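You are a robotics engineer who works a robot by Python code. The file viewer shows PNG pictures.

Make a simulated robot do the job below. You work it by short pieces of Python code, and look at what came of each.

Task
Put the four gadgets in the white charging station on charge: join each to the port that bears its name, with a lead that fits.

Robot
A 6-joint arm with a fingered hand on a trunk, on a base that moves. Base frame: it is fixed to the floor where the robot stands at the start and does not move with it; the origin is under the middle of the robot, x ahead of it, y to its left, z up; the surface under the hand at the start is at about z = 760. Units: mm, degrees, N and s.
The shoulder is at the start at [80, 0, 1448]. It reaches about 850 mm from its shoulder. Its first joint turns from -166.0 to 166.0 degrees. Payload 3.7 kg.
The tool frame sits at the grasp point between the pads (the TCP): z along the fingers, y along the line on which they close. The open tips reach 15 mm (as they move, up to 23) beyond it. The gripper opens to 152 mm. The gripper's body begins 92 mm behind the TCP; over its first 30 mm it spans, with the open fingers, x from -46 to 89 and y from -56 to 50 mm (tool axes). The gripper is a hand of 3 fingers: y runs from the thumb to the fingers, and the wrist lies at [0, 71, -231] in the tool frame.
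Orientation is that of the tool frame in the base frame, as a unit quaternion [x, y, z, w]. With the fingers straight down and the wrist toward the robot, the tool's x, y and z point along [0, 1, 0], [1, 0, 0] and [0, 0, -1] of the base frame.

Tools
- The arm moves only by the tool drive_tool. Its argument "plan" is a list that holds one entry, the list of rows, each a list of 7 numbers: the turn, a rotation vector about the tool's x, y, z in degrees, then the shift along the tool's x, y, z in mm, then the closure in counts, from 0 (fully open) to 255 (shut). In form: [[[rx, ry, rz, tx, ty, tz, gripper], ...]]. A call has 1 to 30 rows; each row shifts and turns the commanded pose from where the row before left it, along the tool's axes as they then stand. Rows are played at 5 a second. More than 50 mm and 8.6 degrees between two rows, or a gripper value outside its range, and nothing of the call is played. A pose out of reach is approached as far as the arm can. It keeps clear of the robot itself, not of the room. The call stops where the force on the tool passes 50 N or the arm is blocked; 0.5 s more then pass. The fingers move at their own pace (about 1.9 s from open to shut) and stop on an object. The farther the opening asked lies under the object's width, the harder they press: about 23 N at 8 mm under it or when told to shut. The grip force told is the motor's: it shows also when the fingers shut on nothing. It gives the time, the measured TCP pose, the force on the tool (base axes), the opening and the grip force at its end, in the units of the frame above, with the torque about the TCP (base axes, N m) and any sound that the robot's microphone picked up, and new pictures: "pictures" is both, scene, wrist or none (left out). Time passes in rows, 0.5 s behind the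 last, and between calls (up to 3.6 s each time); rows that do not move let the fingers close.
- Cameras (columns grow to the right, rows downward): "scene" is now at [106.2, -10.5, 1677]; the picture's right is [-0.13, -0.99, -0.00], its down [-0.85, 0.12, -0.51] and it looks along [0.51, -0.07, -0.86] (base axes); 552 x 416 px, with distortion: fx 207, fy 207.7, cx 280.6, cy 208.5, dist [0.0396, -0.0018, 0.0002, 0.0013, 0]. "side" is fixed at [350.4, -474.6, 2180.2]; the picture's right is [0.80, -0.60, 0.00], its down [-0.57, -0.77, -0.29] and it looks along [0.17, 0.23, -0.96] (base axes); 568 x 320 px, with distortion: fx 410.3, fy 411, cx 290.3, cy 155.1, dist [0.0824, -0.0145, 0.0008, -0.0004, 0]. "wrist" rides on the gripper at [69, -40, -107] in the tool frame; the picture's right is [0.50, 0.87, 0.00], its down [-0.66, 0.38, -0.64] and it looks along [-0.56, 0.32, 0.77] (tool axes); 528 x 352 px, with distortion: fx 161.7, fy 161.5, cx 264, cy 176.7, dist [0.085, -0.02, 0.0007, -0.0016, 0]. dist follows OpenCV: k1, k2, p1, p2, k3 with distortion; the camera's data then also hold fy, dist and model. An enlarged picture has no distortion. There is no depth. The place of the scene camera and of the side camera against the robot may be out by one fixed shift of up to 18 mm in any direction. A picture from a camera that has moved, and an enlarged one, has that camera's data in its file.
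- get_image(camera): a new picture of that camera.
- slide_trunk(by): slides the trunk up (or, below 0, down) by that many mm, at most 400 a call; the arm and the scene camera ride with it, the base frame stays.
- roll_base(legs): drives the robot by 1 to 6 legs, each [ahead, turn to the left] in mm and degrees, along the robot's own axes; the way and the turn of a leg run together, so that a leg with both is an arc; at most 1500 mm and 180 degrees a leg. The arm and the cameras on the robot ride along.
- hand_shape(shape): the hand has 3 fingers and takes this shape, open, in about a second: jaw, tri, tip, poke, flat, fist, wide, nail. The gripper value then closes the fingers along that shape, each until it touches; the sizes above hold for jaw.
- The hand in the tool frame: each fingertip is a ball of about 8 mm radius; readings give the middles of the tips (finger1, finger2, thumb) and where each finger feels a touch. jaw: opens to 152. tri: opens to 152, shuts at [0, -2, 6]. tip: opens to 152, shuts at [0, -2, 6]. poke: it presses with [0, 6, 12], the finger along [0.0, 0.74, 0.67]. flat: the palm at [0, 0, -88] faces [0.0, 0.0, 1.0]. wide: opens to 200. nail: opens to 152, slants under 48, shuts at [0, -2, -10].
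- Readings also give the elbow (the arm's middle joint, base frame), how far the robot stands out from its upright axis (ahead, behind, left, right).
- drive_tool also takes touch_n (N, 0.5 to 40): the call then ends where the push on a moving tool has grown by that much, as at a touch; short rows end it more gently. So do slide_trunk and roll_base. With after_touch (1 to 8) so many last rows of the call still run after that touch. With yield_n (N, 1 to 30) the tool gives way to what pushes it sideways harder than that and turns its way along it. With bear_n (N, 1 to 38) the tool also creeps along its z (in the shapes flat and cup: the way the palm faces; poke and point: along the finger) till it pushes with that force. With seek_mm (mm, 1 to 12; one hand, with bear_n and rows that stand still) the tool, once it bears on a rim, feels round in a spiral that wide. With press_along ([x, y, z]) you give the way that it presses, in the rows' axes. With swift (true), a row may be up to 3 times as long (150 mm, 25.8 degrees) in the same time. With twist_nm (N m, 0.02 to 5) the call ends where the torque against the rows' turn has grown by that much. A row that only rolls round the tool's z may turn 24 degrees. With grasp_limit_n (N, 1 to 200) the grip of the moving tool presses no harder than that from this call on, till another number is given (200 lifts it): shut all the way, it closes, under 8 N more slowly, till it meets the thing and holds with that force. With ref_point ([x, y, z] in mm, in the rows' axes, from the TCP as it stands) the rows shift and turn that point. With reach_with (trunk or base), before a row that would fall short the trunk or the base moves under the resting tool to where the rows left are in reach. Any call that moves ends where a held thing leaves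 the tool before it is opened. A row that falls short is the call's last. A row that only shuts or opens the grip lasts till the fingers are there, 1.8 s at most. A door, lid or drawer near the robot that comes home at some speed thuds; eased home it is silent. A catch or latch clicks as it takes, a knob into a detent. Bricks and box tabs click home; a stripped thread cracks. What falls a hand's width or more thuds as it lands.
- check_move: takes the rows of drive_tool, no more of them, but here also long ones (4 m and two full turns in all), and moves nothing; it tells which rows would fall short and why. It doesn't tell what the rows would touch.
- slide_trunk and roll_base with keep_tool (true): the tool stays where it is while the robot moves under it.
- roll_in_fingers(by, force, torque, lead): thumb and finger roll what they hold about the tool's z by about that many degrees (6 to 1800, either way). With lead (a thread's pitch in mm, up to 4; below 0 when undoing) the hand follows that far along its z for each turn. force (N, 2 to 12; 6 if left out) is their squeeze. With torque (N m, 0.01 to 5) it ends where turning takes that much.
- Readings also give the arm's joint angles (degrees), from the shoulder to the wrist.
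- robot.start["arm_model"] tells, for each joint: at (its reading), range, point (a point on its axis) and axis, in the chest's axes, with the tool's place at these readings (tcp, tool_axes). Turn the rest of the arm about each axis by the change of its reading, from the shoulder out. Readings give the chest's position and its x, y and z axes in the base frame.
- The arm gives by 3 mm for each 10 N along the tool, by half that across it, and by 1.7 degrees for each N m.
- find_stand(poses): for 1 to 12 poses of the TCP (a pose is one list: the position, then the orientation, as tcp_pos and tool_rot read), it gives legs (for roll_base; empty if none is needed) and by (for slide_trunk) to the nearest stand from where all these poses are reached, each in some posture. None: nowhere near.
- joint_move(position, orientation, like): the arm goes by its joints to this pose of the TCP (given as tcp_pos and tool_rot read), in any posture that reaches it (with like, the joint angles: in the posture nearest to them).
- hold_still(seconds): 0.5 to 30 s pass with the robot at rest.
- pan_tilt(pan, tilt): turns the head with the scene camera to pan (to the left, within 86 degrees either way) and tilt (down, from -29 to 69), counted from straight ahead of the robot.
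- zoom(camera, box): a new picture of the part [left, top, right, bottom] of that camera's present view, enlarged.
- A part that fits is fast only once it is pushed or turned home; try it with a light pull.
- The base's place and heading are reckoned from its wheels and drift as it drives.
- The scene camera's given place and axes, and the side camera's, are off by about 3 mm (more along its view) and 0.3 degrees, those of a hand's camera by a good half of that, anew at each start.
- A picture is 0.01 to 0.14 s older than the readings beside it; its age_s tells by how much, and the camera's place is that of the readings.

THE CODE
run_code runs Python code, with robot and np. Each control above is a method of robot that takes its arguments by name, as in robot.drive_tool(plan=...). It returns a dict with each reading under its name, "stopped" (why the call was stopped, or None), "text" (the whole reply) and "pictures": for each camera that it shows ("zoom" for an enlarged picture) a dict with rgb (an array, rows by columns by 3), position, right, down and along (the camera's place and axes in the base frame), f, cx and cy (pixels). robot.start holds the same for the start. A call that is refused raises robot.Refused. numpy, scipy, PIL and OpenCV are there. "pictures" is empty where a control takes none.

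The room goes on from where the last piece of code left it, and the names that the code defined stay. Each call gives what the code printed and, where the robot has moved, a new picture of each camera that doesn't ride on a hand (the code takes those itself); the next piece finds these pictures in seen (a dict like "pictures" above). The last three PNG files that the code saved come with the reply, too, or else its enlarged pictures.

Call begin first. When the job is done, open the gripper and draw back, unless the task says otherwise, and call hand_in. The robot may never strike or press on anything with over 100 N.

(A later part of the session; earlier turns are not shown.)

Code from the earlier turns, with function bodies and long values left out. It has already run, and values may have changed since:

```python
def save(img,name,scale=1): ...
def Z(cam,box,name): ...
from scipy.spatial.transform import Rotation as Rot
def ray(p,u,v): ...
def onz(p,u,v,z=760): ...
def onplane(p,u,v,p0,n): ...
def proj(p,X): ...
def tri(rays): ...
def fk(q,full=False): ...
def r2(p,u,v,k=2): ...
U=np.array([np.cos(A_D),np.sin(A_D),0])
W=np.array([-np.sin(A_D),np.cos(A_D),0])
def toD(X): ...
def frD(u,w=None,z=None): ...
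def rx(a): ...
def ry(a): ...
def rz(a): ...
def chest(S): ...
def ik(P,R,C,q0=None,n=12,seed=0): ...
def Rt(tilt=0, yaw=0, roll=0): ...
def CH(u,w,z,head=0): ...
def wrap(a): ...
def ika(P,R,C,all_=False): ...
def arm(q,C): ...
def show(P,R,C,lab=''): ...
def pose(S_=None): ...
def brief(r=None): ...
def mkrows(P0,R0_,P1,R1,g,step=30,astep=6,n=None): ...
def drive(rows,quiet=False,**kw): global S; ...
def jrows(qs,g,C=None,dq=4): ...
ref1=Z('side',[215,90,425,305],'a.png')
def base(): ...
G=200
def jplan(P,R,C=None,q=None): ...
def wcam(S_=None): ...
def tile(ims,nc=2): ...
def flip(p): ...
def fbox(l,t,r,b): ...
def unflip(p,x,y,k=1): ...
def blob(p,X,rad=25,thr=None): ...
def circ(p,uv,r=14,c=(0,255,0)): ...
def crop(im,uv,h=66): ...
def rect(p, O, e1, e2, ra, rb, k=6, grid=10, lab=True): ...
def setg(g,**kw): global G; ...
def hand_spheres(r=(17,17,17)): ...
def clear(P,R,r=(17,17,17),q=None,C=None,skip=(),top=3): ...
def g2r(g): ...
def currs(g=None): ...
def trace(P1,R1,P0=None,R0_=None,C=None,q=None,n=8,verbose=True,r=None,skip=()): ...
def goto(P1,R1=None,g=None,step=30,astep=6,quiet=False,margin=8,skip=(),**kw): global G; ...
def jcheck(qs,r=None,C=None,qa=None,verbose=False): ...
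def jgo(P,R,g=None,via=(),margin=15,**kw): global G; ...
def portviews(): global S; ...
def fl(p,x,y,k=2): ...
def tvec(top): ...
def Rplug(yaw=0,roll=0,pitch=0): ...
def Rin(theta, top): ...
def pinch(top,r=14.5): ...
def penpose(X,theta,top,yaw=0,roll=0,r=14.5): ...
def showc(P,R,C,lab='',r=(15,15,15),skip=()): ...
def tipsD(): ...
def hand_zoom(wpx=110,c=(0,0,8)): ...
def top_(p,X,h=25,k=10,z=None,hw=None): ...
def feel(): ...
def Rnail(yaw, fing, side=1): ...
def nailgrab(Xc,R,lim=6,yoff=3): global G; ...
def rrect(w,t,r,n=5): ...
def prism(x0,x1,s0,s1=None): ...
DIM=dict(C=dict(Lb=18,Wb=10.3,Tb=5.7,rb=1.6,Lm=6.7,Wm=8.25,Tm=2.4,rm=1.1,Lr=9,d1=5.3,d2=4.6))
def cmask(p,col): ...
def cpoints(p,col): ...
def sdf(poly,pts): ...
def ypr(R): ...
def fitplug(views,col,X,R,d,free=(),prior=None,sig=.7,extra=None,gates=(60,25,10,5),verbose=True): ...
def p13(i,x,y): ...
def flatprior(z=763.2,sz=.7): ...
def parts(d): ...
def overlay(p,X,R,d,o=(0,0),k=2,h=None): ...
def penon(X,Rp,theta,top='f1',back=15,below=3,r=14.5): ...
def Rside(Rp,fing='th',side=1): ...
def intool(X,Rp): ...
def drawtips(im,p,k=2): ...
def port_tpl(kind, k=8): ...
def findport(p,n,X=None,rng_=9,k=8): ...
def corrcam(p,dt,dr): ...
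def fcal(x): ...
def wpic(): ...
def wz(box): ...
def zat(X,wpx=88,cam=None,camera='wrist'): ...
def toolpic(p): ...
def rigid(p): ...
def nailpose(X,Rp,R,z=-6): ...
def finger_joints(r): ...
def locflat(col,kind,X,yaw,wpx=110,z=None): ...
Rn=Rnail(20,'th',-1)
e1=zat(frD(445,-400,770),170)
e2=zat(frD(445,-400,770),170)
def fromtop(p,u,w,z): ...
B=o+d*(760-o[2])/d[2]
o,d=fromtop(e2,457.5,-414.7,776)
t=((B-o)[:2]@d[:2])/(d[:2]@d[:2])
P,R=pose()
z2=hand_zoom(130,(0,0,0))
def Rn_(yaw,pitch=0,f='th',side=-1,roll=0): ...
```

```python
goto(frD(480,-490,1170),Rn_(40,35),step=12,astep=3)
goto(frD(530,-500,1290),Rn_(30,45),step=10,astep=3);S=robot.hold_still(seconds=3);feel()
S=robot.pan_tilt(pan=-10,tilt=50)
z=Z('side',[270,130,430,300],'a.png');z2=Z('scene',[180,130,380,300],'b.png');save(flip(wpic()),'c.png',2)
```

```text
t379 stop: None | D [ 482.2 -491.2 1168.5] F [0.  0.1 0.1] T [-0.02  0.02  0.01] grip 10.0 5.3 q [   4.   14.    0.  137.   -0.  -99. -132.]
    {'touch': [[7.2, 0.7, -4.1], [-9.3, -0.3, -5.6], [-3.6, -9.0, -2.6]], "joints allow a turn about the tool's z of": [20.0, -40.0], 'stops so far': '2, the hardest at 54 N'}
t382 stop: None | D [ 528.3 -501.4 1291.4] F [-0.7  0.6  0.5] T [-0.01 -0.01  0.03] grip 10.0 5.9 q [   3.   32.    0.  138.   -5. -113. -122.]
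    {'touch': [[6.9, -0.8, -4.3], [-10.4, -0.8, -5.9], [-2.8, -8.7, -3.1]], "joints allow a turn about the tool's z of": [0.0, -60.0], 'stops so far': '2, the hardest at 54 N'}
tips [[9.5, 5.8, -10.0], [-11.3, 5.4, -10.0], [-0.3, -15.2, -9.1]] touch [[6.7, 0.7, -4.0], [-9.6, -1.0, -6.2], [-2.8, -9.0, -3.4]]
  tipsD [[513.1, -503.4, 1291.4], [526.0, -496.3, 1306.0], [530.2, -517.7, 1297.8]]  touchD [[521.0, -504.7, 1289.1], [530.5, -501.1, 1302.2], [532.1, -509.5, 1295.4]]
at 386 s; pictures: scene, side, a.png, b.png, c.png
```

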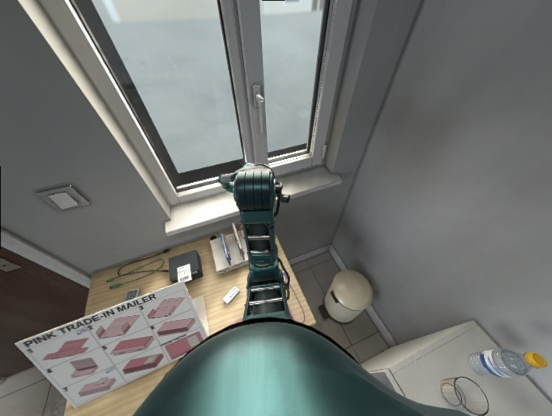

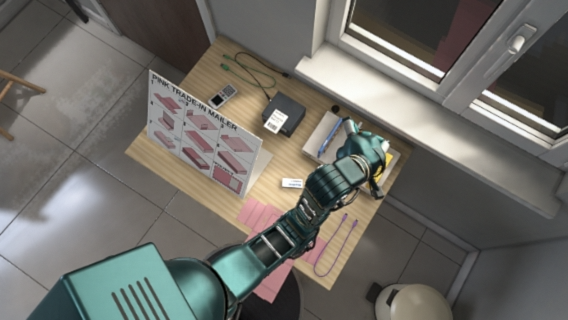

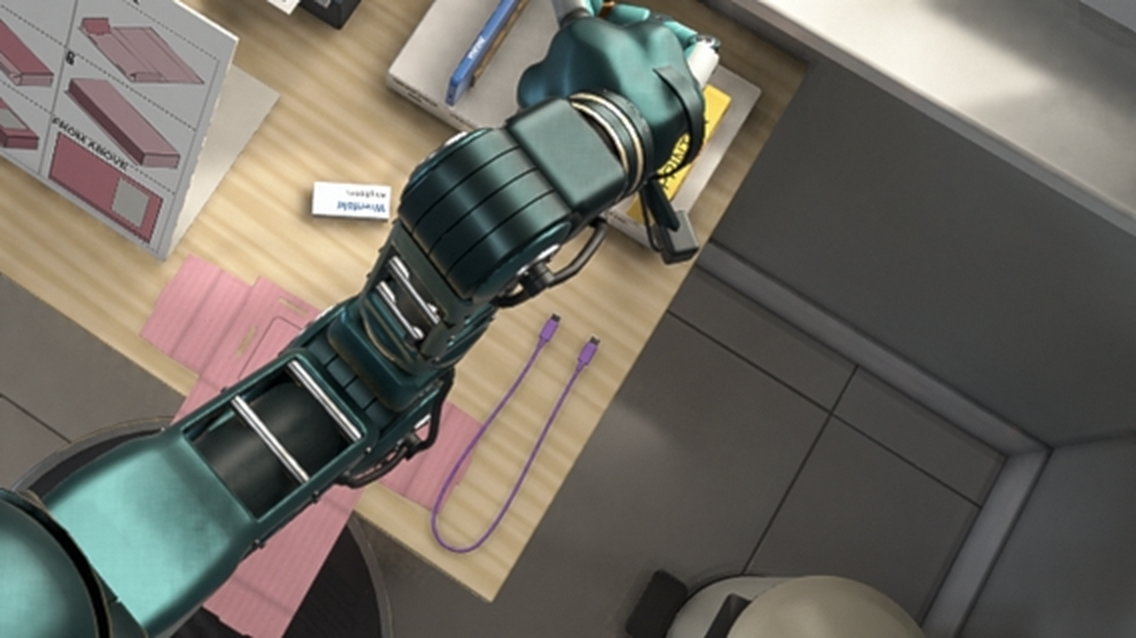

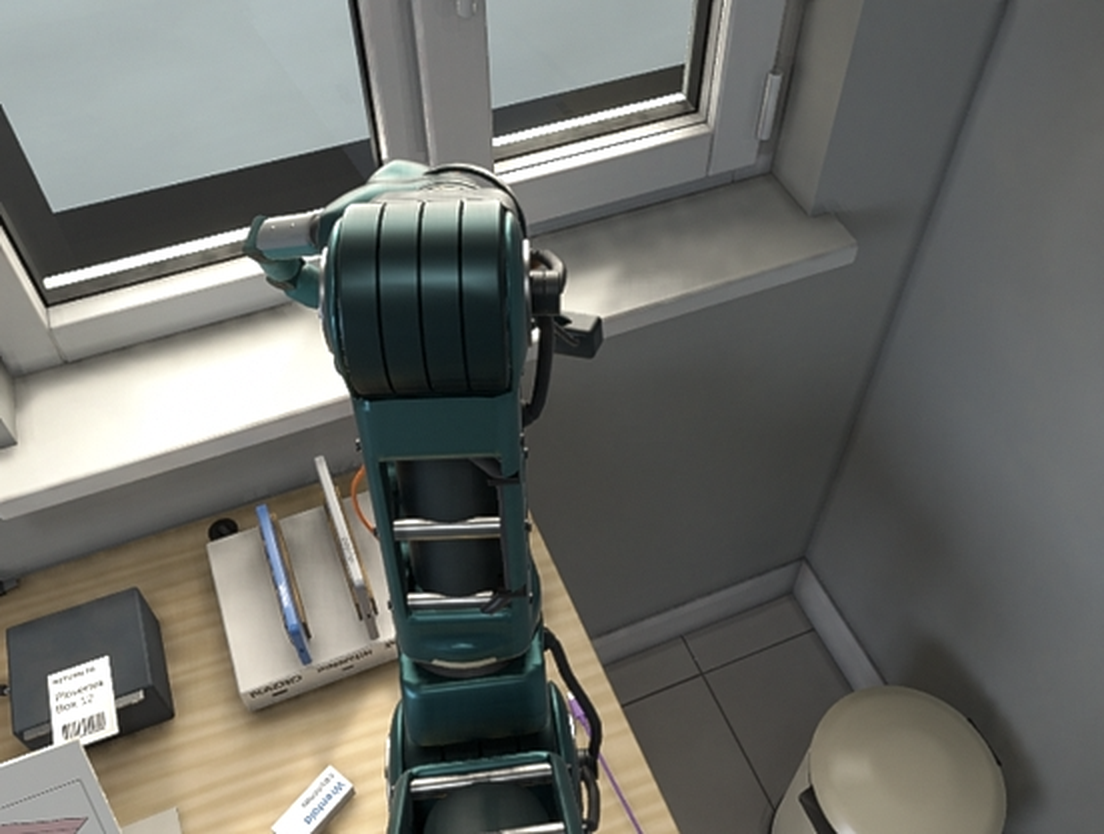

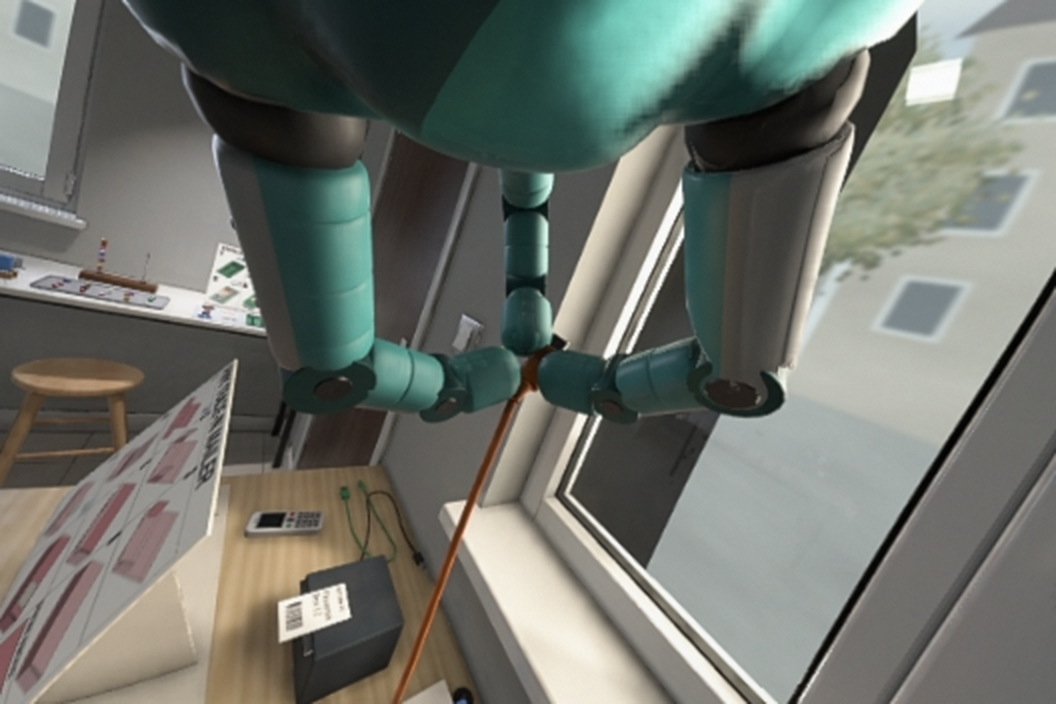

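```python
goto(frD(495,-535,1255),Rn_(25,42),step=8,astep=3)
goto(frD(420,-530,1140),Rn_(35,28),step=10,astep=3)
goto(frD(350,-500,1000),Rn_(45,12),step=10,astep=3);feel()
z=Z('side',[270,130,430,300],'a.png');z2=Z('scene',[180,160,380,330],'b.png');save(flip(wpic()),'c.png',2)
```

```text
t388 stop: None | D [ 495.1 -535.1 1254.7] F [-0.5 -1.  -1. ] T [ 0.03 -0.    0.  ] grip 10.4 5.9 q [   7.   25.    0.  142.   -7. -112. -123.]
    {'touch': [[6.6, 0.0, -4.3], [-9.9, -1.2, -5.7], [-3.4, -8.5, -2.8]], "joints allow a turn about the tool's z of": [0.0, -50.0], 'stops so far': '2, the hardest at 54 N'}
t392 stop: None | D [ 419.1 -529.5 1141.8] F [-0.3 -0.4 -0.1] T [-0.01 -0.03 -0.03] grip 10.5 5.7 q [   9.    6.    0.  143.   -4. -102. -138.]
    {'touch': [[7.2, 0.2, -4.0], [-10.2, -1.1, -6.3], [-2.7, -8.9, -3.0]], "joints allow a turn about the tool's z of": [20.0, -30.0], 'stops so far': '2, the hardest at 54 N'}
t396 stop: None | D [ 350.6 -500.6  997.7] F [-0.3  0.4  0. ] T [-0.02 -0.02  0.03] grip 10.5 5.9 q [  -2.  -14.    0.  132.  -15.  -78. -143.]
    {'touch': [[6.8, 0.1, -3.6], [-10.3, -0.7, -6.5], [-2.9, -8.7, -3.0]], "joints allow a turn about the tool's z of": [50.0, -20.0], 'stops so far': '2, the hardest at 54 N'}
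tips [[9.5, 5.8, -10.0], [-11.3, 5.4, -10.0], [-0.3, -15.2, -9.1]] touch [[6.8, 0.1, -3.6], [-10.3, -0.7, -6.5], [-2.9, -8.7, -3.0]]
  tipsD [[338.5, -504.6, 1005.6], [353.1, -490.4, 1009.7], [360.3, -512.4, 1006.7]]  touchD [[345.3, -505.8, 999.9], [357.2, -494.9, 1006.1], [358.3, -505.1, 1001.3]]
at 396 s; pictures: scene, side, a.png, b.png, c.png
```

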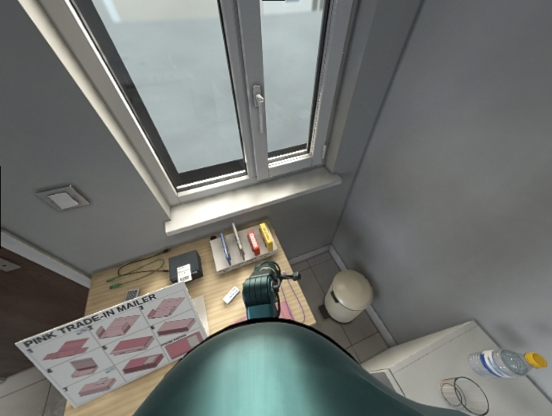

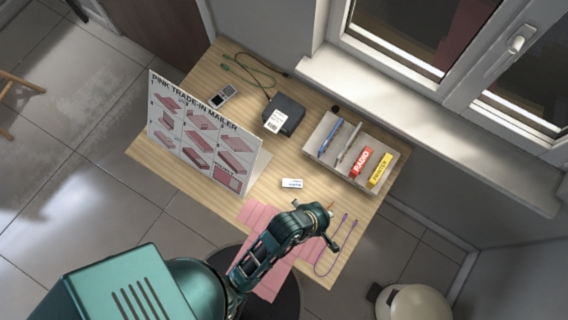

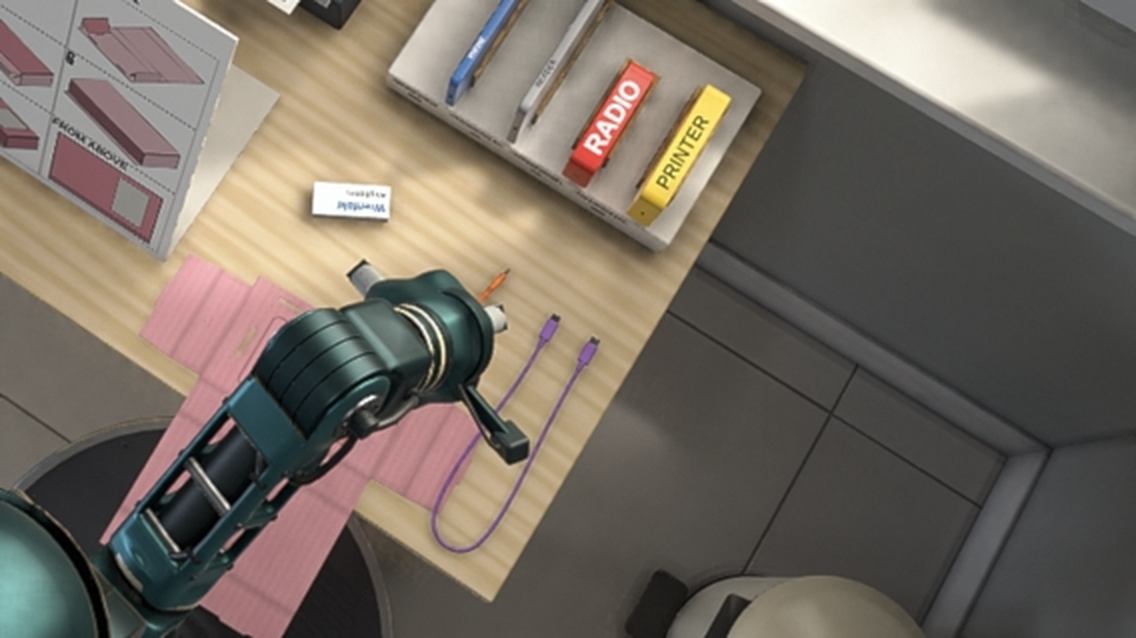

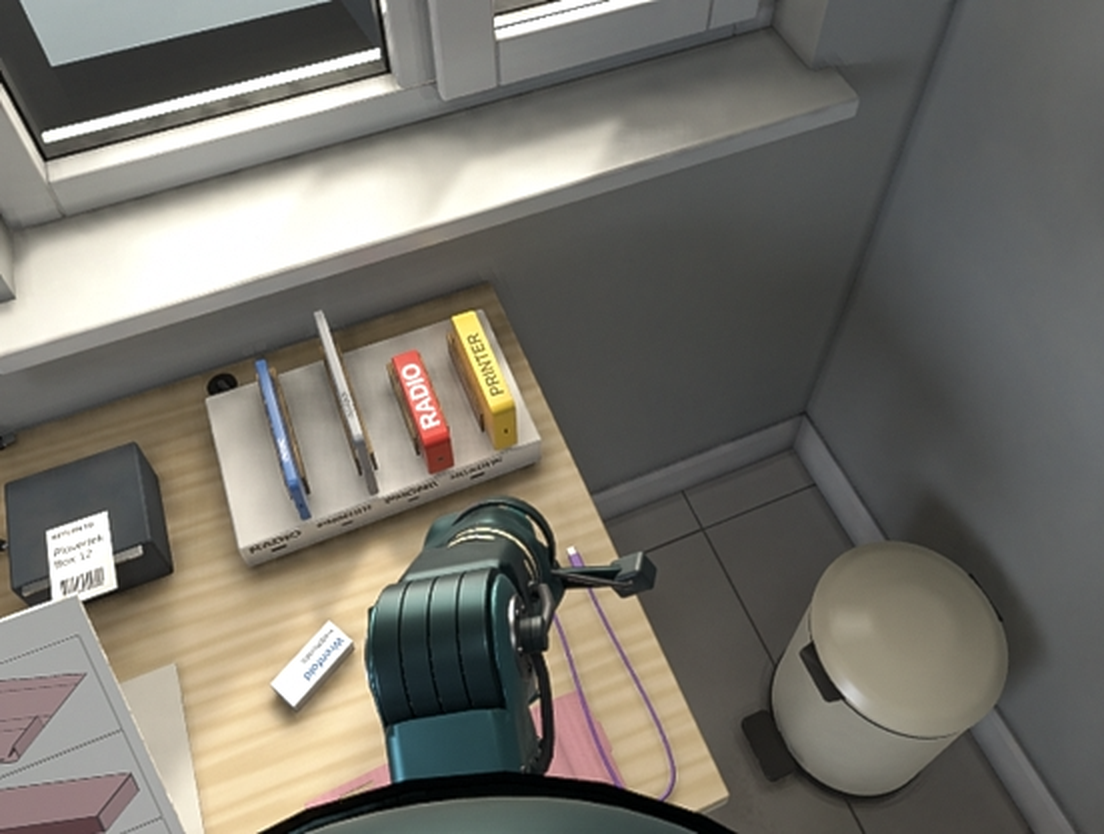

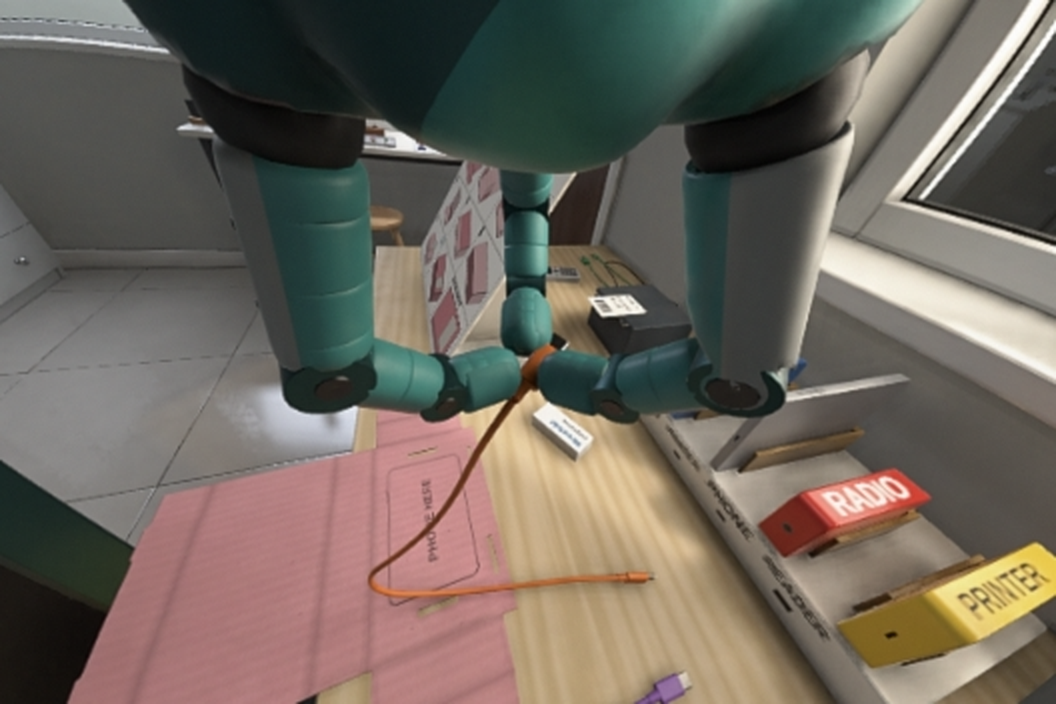

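```python
goto(frD(370,-450,880),Rn_(35,0),step=12,astep=3)
S=robot.slide_trunk(by=-90,keep_tool=True)
goto(frD(440,-402,800),Rn_(31,0),step=10,astep=3,margin=5);feel()
def inhand(col,kind,x0,r0,wpx=90,c=(0,0,0),prior=None,k=2,h=300,gates=(40,20,10,5),extra=None):
    p=toolpic(hand_zoom(wpx,c))
    X_,R_,d,off=fitplug([p],col,np.array(x0,float),r0,DIM[kind],prior=prior,sig=.01,verbose=False,gates=gates,extra=extra)
    print('in hand: front',X_,'f',R_[:,0],'l',R_[:,1])
    return X_,R_,overlay(p,X_,R_,d,off[0],k,h),p
r0=np.array([[-1,0,0],[0,1,0],[0,0,-1.]]).T;x0=np.array([-10,-5,-4.5])
def pr0(x0,r0,sx=2,sr=15): return lambda X,R:np.r_[(X-x0)/sx,np.degrees(Rot.from_matrix(r0.T@R).as_rotvec())/sr]
xh,rh,im,p=inhand('orange','C',x0,r0,prior=pr0(x0,r0));save(im,'a.png',1.5)
save(flip(wpic()),'b.png',2)
```

```text
t399 stop: None | D [ 371.5 -450.4  879.9] F [-1.   0.6 -0.5] T [-0.   -0.03 -0.02] grip 10.2 5.8 q [ -24.   -5.    0.   99.  -37.  -78. -109.]
    {'touch': [[6.6, -0.9, -4.8], [-9.9, -0.9, -6.0], [-3.0, -8.7, -3.2]], "joints allow a turn about the tool's z of": [60.0, -50.0], 'stops so far': '2, the hardest at 54 N'}
t404 stop: None | D [ 440.3 -400.5  798.8] F [ 0.5  0.8 -0.2] T [-0.    0.04 -0.02] grip 10.8 5.6 q [ -30.    9.    0.   83.  -40.  -84. -101.]
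    {'touch': [[6.5, 0.2, -3.7], [-10.2, -0.5, -6.0], [-2.1, -9.3, -3.0]], "joints allow a turn about the tool's z of": [60.0, -60.0], 'stops so far': '2, the hardest at 54 N'}
tips [[9.5, 5.8, -10.0], [-11.1, 6.8, -11.3], [-0.3, -15.2, -9.1]] touch [[6.5, 0.2, -3.7], [-10.2, -0.5, -6.0], [-2.1, -9.3, -3.0]]
  tipsD [[429.2, -400.3, 808.8], [446.3, -388.9, 810.0], [448.3, -413.4, 808.0]]  touchD [[434.6, -403.7, 802.5], [449.3, -395.7, 804.8], [446.9, -407.4, 801.9]]
in hand: front [-11.46  -5.38  -4.76] f [-1.   -0.01  0.1 ] l [0.01 0.99 0.14]
at 404 s; pictures: scene, side, a.png, b.png
```

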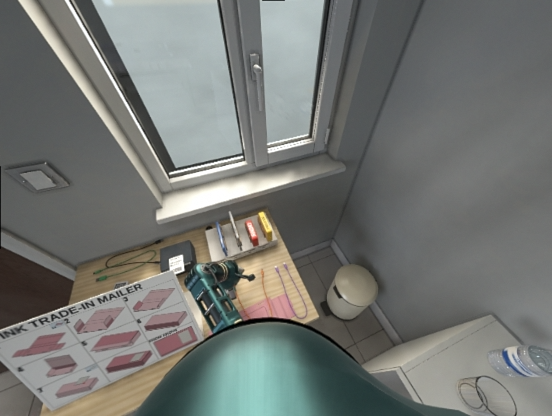

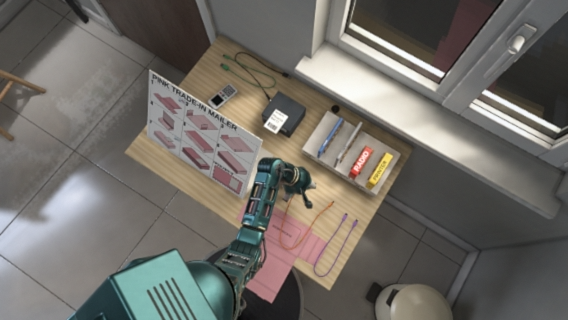

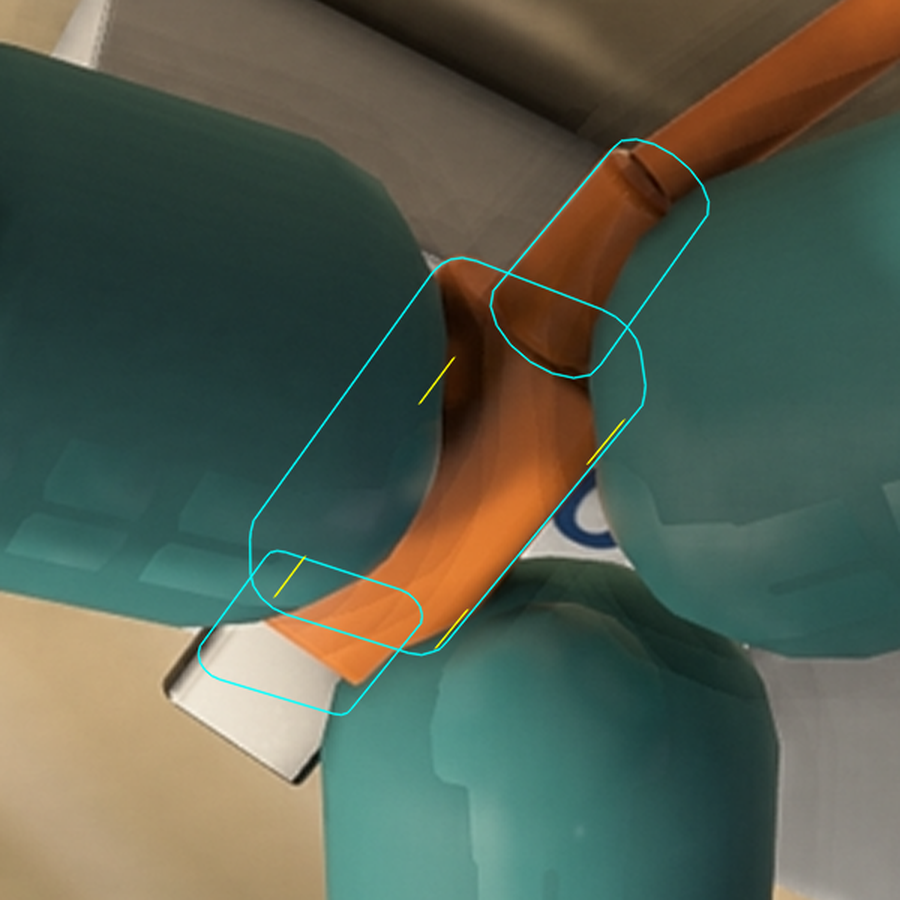

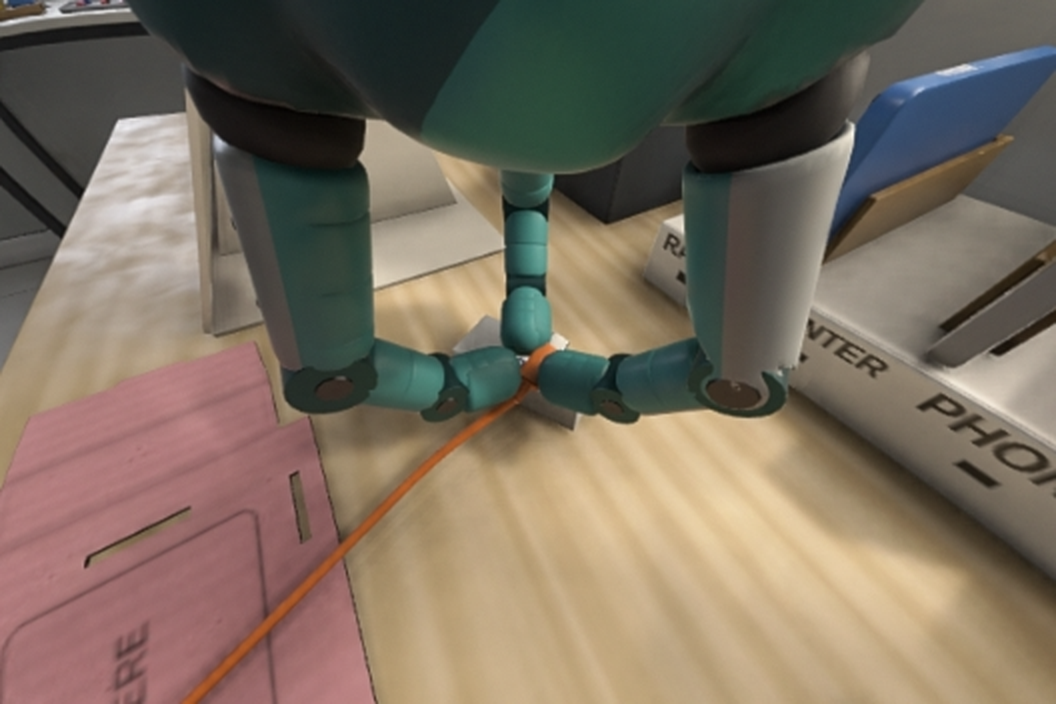

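```python
Rb=Rn_(31,0)
goto(frD(436.4,-398.2,786),Rb,step=5,margin=0,skip=('ear',),touch_n=2)
goto(frD(436.4,-398.2,778.5),Rb,step=1,margin=0,skip=('ear',),touch_n=1.5);feel()
z1=hand_zoom(130,(0,0,0))
setg(200,grasp_limit_n=200);S=robot.hold_still(seconds=1)
z2=hand_zoom(130,(0,0,0))
save(tile([flip(z1),flip(z2)]),'a.png',1.3)
```

```text
t406 stop: None | D [ 436.6 -397.7  785. ] F [-0.   0.2  0. ] T [-0.01 -0.03 -0.01] grip 10.5 5.7 q [-30.   9.   0.  81. -39. -82. -99.]
    {'touch': [[7.3, -0.3, -3.9], [-10.3, -0.8, -5.8], [-2.0, -8.8, -3.7]], "joints allow a turn about the tool's z of": [70.0, -60.0], 'stops so far': '2, the hardest at 54 N'}
t408 stop: None | D [ 435.8 -399.   778.3] F [ 0.6 -0.5 -0.7] T [-0.06 -0.01  0.  ] grip 10.5 5.7 q [-30.   9.   0.  80. -39. -81. -99.]
    {'touch': [[7.1, 0.0, -4.0], [-9.7, -1.3, -6.6], [-2.7, -8.0, -2.7]], "joints allow a turn about the tool's z of": [80.0, -60.0], 'stops so far': '2, the hardest at 54 N'}
tips [[9.5, 5.8, -10.0], [-11.4, 6.1, -10.1], [-0.3, -15.2, -9.1]] touch [[7.1, 0.0, -4.0], [-9.7, -1.3, -6.6], [-2.7, -8.0, -2.7]]
  tipsD [[424.8, -399.0, 788.4], [442.4, -387.9, 788.4], [444.1, -411.9, 787.3]]  touchD [[429.8, -402.7, 782.3], [444.8, -395.1, 784.9], [442.3, -404.4, 780.9]]
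at 410 s; pictures: scene, side, a.png
```

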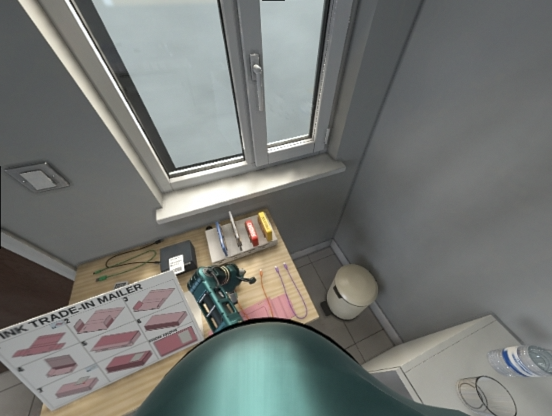

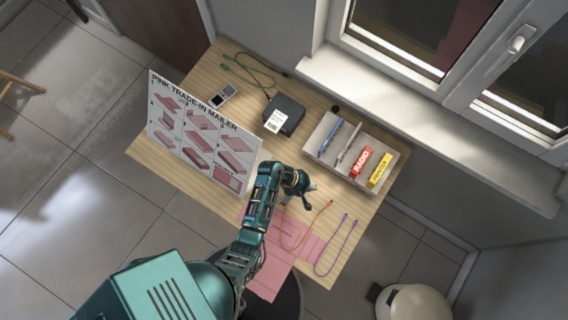

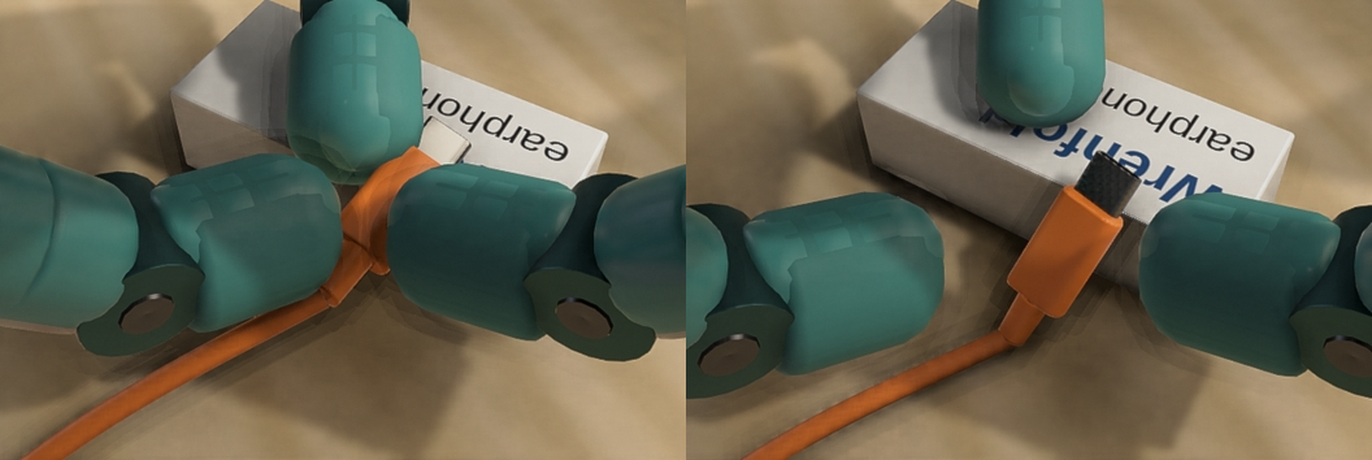

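```python
Xb=frD(446,-401,779);pa=zat(Xb,90)
P,R=pose();goto(P+[0,0,25],R,step=6,margin=0,skip=('ear',),quiet=True)
goto(frD(440,-410,810),Rn_(65,0),margin=3,quiet=True);S=robot.hold_still(seconds=.5);pb=zat(Xb,90)
X_,R_,d,off=fitplug([pa,pb],'orange',Xb,Rplug(31,0,25),DIM['C'],sig=.5)
save(tile([overlay(p,X_,R_,d,o,2,300) for p,o in zip((pa,pb),off)]),'a.png')
print('pinch',toD(X_-14.5*R_[:,0]),'relief end',toD(X_-27.6*R_[:,0]))
```

```text
fit D [ 444.7 -404.5  787.6] ypr [12.3 49.2 11.1] n [216, 141] cost 12.4 sd [0.38 0.66 0.86 3.37 1.85 0.69] {} off mm [[0.3, -0.7], [-0.7, 0.5]]
pinch [ 435.41 -406.47  776.6 ] relief end [ 427.04 -408.29  766.69]
at 413 s; pictures: scene, side, a.png
```

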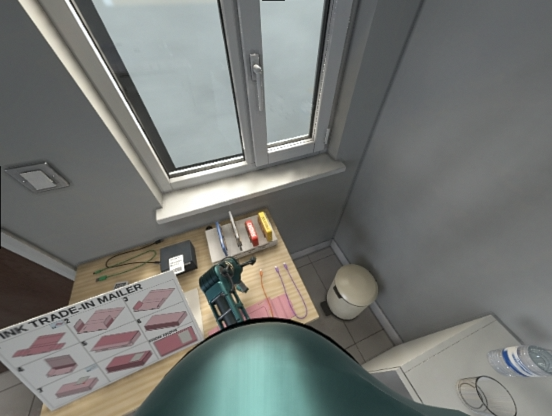

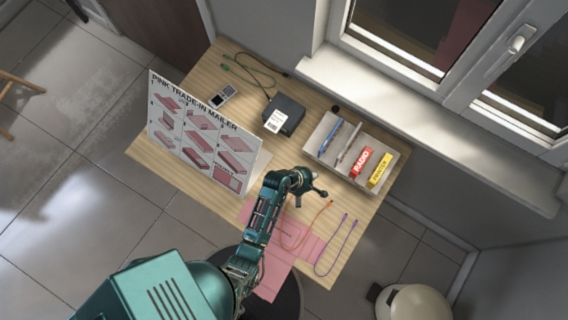

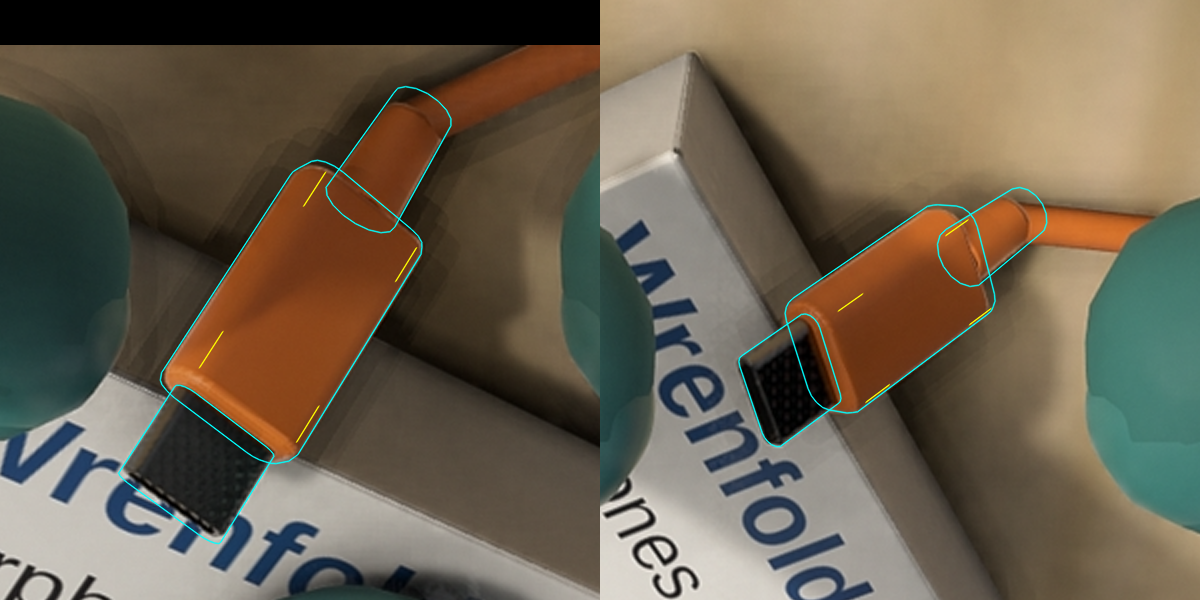

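```python
def sidetop(u0=215,u1=600,w0=-690,w1=-300,k=2.6,z=762):
    a=zat(frD((u0+u1)/2,(w0+w1)/2,z),250,camera='side');a=dict(a);a['position']=a['position']+SIDEOFF
    return rect(a,frD(0,0,z),-W,U,(-w1,-w0),(u0,u1),k,20)
SIDEOFF=frD(10,14,0)
goto(frD(420,-470,850),Rn_(65,0),margin=3,quiet=True)
cam=wpic()
save(rect(cam,frD(0,0,762),-W,U,(330,620),(250,520),3,20),'a.png')
save(sidetop(),'b.png')
```

```text
at 414 s; pictures: scene, side, a.png, b.png
```

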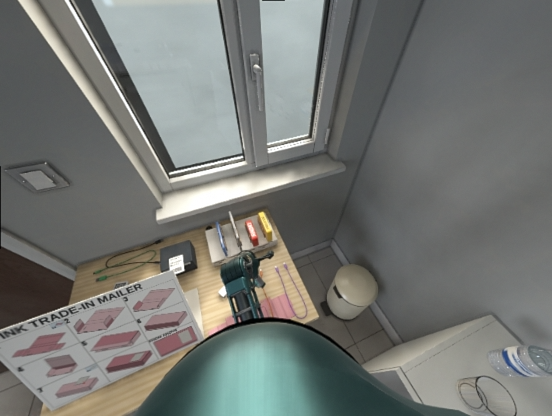

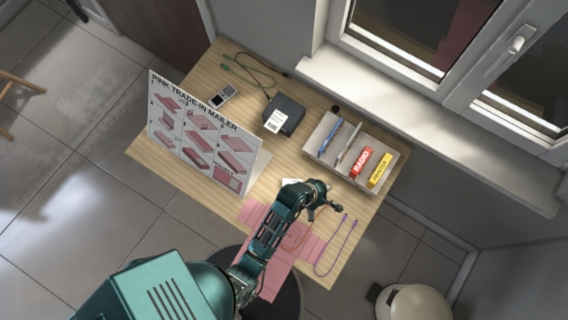

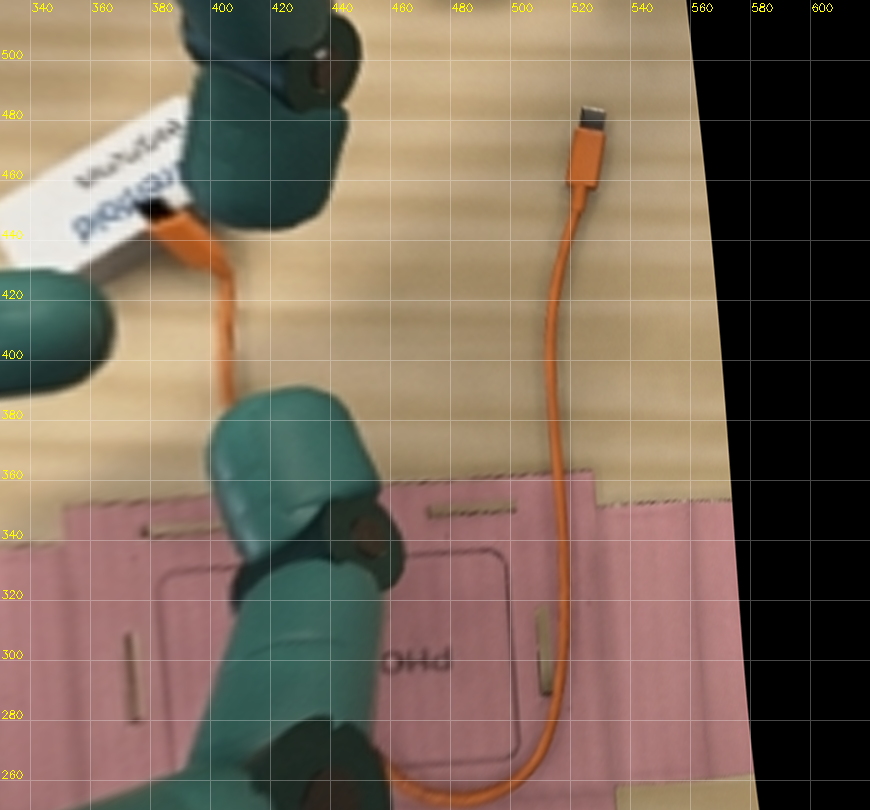

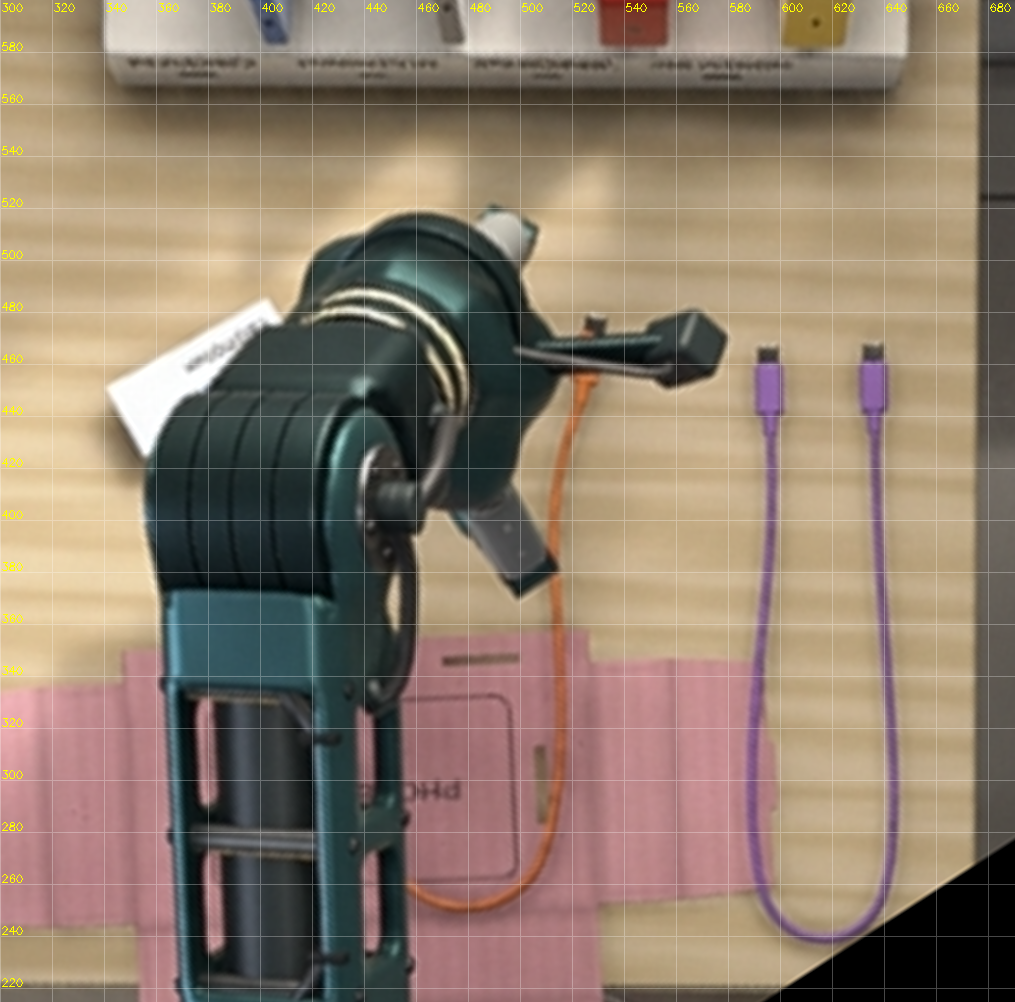

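```python
setg(255,grasp_limit_n=3)
Rb=Rn_(45,0)
goto(frD(383,-407,800),Rb,margin=3,quiet=True)
goto(frD(383,-407,768),Rb,margin=0,skip=('desk','ear'),touch_n=2,step=8)
goto(frD(383,-407,756),Rb,margin=0,skip=('desk','ear'),touch_n=1.5,step=.8);feel()
P,R=pose();d_=R.T@frD(-12,-62,0)/16
drive([[0,0,0,0,0,0,G]]*3+[[0,0,0,*map(float,d_),G]]*16,bear_n=1.5);feel()
P,R=pose();goto(P+[0,0,45],R,margin=0,skip=('desk','ear'),step=8,quiet=True)
setg(150,grasp_limit_n=200)
cam=wpic()
save(rect(cam,frD(0,0,762),-W,U,(330,620),(250,520),3,20),'a.png')
```

```text
t419 stop: None | D [ 383.7 -404.1  766.9] F [ 0.4 -0.8 -0.5] T [-0.01 -0.02  0.01] grip 0.1 2.7 q [ -31.   -2.    0.   91.  -37.  -73. -109.]
    {"joints allow a turn about the tool's z of": [80.0, -40.0], 'stops so far': '2, the hardest at 54 N'}
t422 stop: stopped in row 11: the force on the tool changed by as much as was asked; the commanded pose now lies on the row's line, as far along as the tool got | D [ 380.6 -408.6  763.2] F [-0.2  0.8  1. ] T [-0.03  0.02  0.01] grip 0.1 3.2 q [ -30.   -3.    0.   90.  -37.  -72. -108.]
    {"joints allow a turn about the tool's z of": [80.0, -40.0], 'stops so far': '2, the hardest at 54 N', 'stopped in row 11': "the force on the tool changed by as much as was asked; the commanded pose now lies on the row's line, as far along as the tool got"}
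tips [[6.0, 2.9, -9.1], [-6.6, 3.3, -9.2], [-0.1, -7.3, -10.1]] touch None
  tipsD [[374.3, -410.9, 772.3], [382.9, -401.7, 772.4], [385.8, -413.8, 773.2]]  touchD []
t426 stop: None | D [ 370.  -469.4  761.7] F [ 0.6 -0.1  0.3] T [-0.01  0.06 -0.04] grip 0.1 3.1 q [ -18.   -7.    0.   94.  -34.  -64. -120.]
    {"joints allow a turn about the tool's z of": [90.0, -30.0], 'stops so far': '2, the hardest at 54 N'}
tips [[6.0, 2.9, -9.1], [-6.6, 3.3, -9.2], [-0.1, -7.3, -10.1]] touch None
  tipsD [[363.7, -471.7, 770.8], [372.4, -462.5, 771.0], [375.3, -474.6, 771.8]]  touchD []
at 429 s; pictures: scene, side, a.png
```

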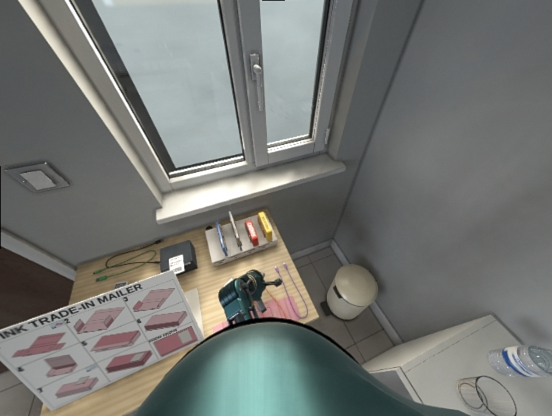

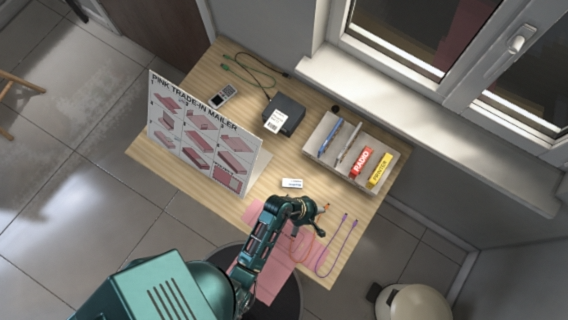

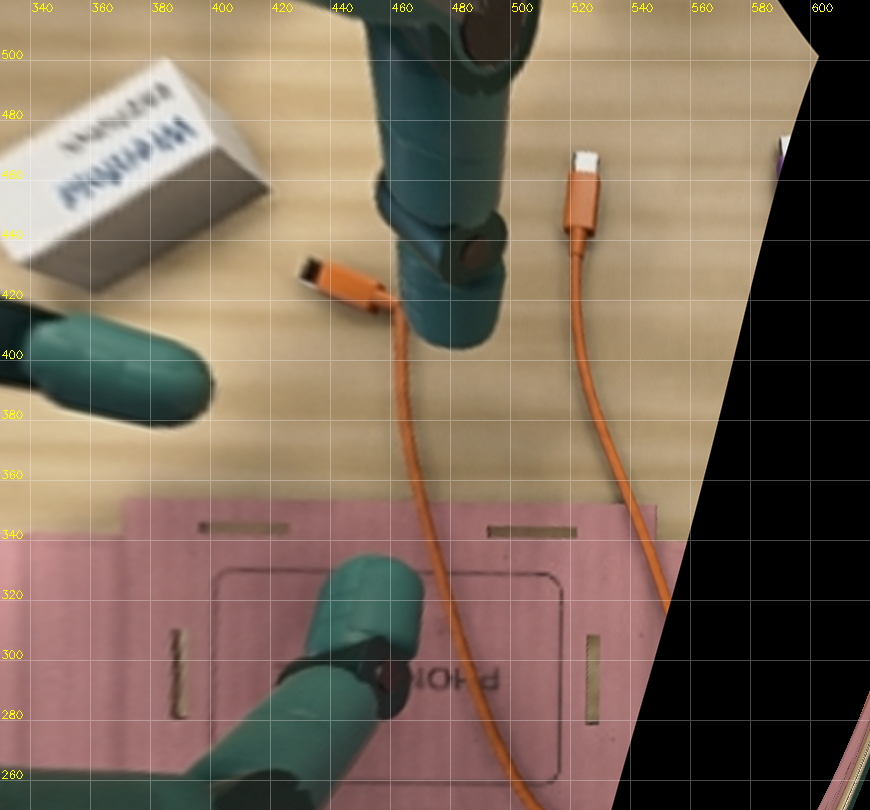

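```python
goto(frD(450,-430,900),Rn_(45,0),margin=3,quiet=True)
def sidecmp(name='a.png'):
    a=robot.zoom(camera='side',box=[215,90,425,305])['pictures']['zoom']
    o=[]
    for x in (ref1,a):
        x=dict(x);x['position']=x['position']+SIDEOFF
        o.append(rect(x,frD(0,0,762),-W,U,(260,700),(60,520),1.6,20))
    save(tile(o),name)
sidecmp()
```

```text
at 430 s; pictures: scene, side, a.png
```

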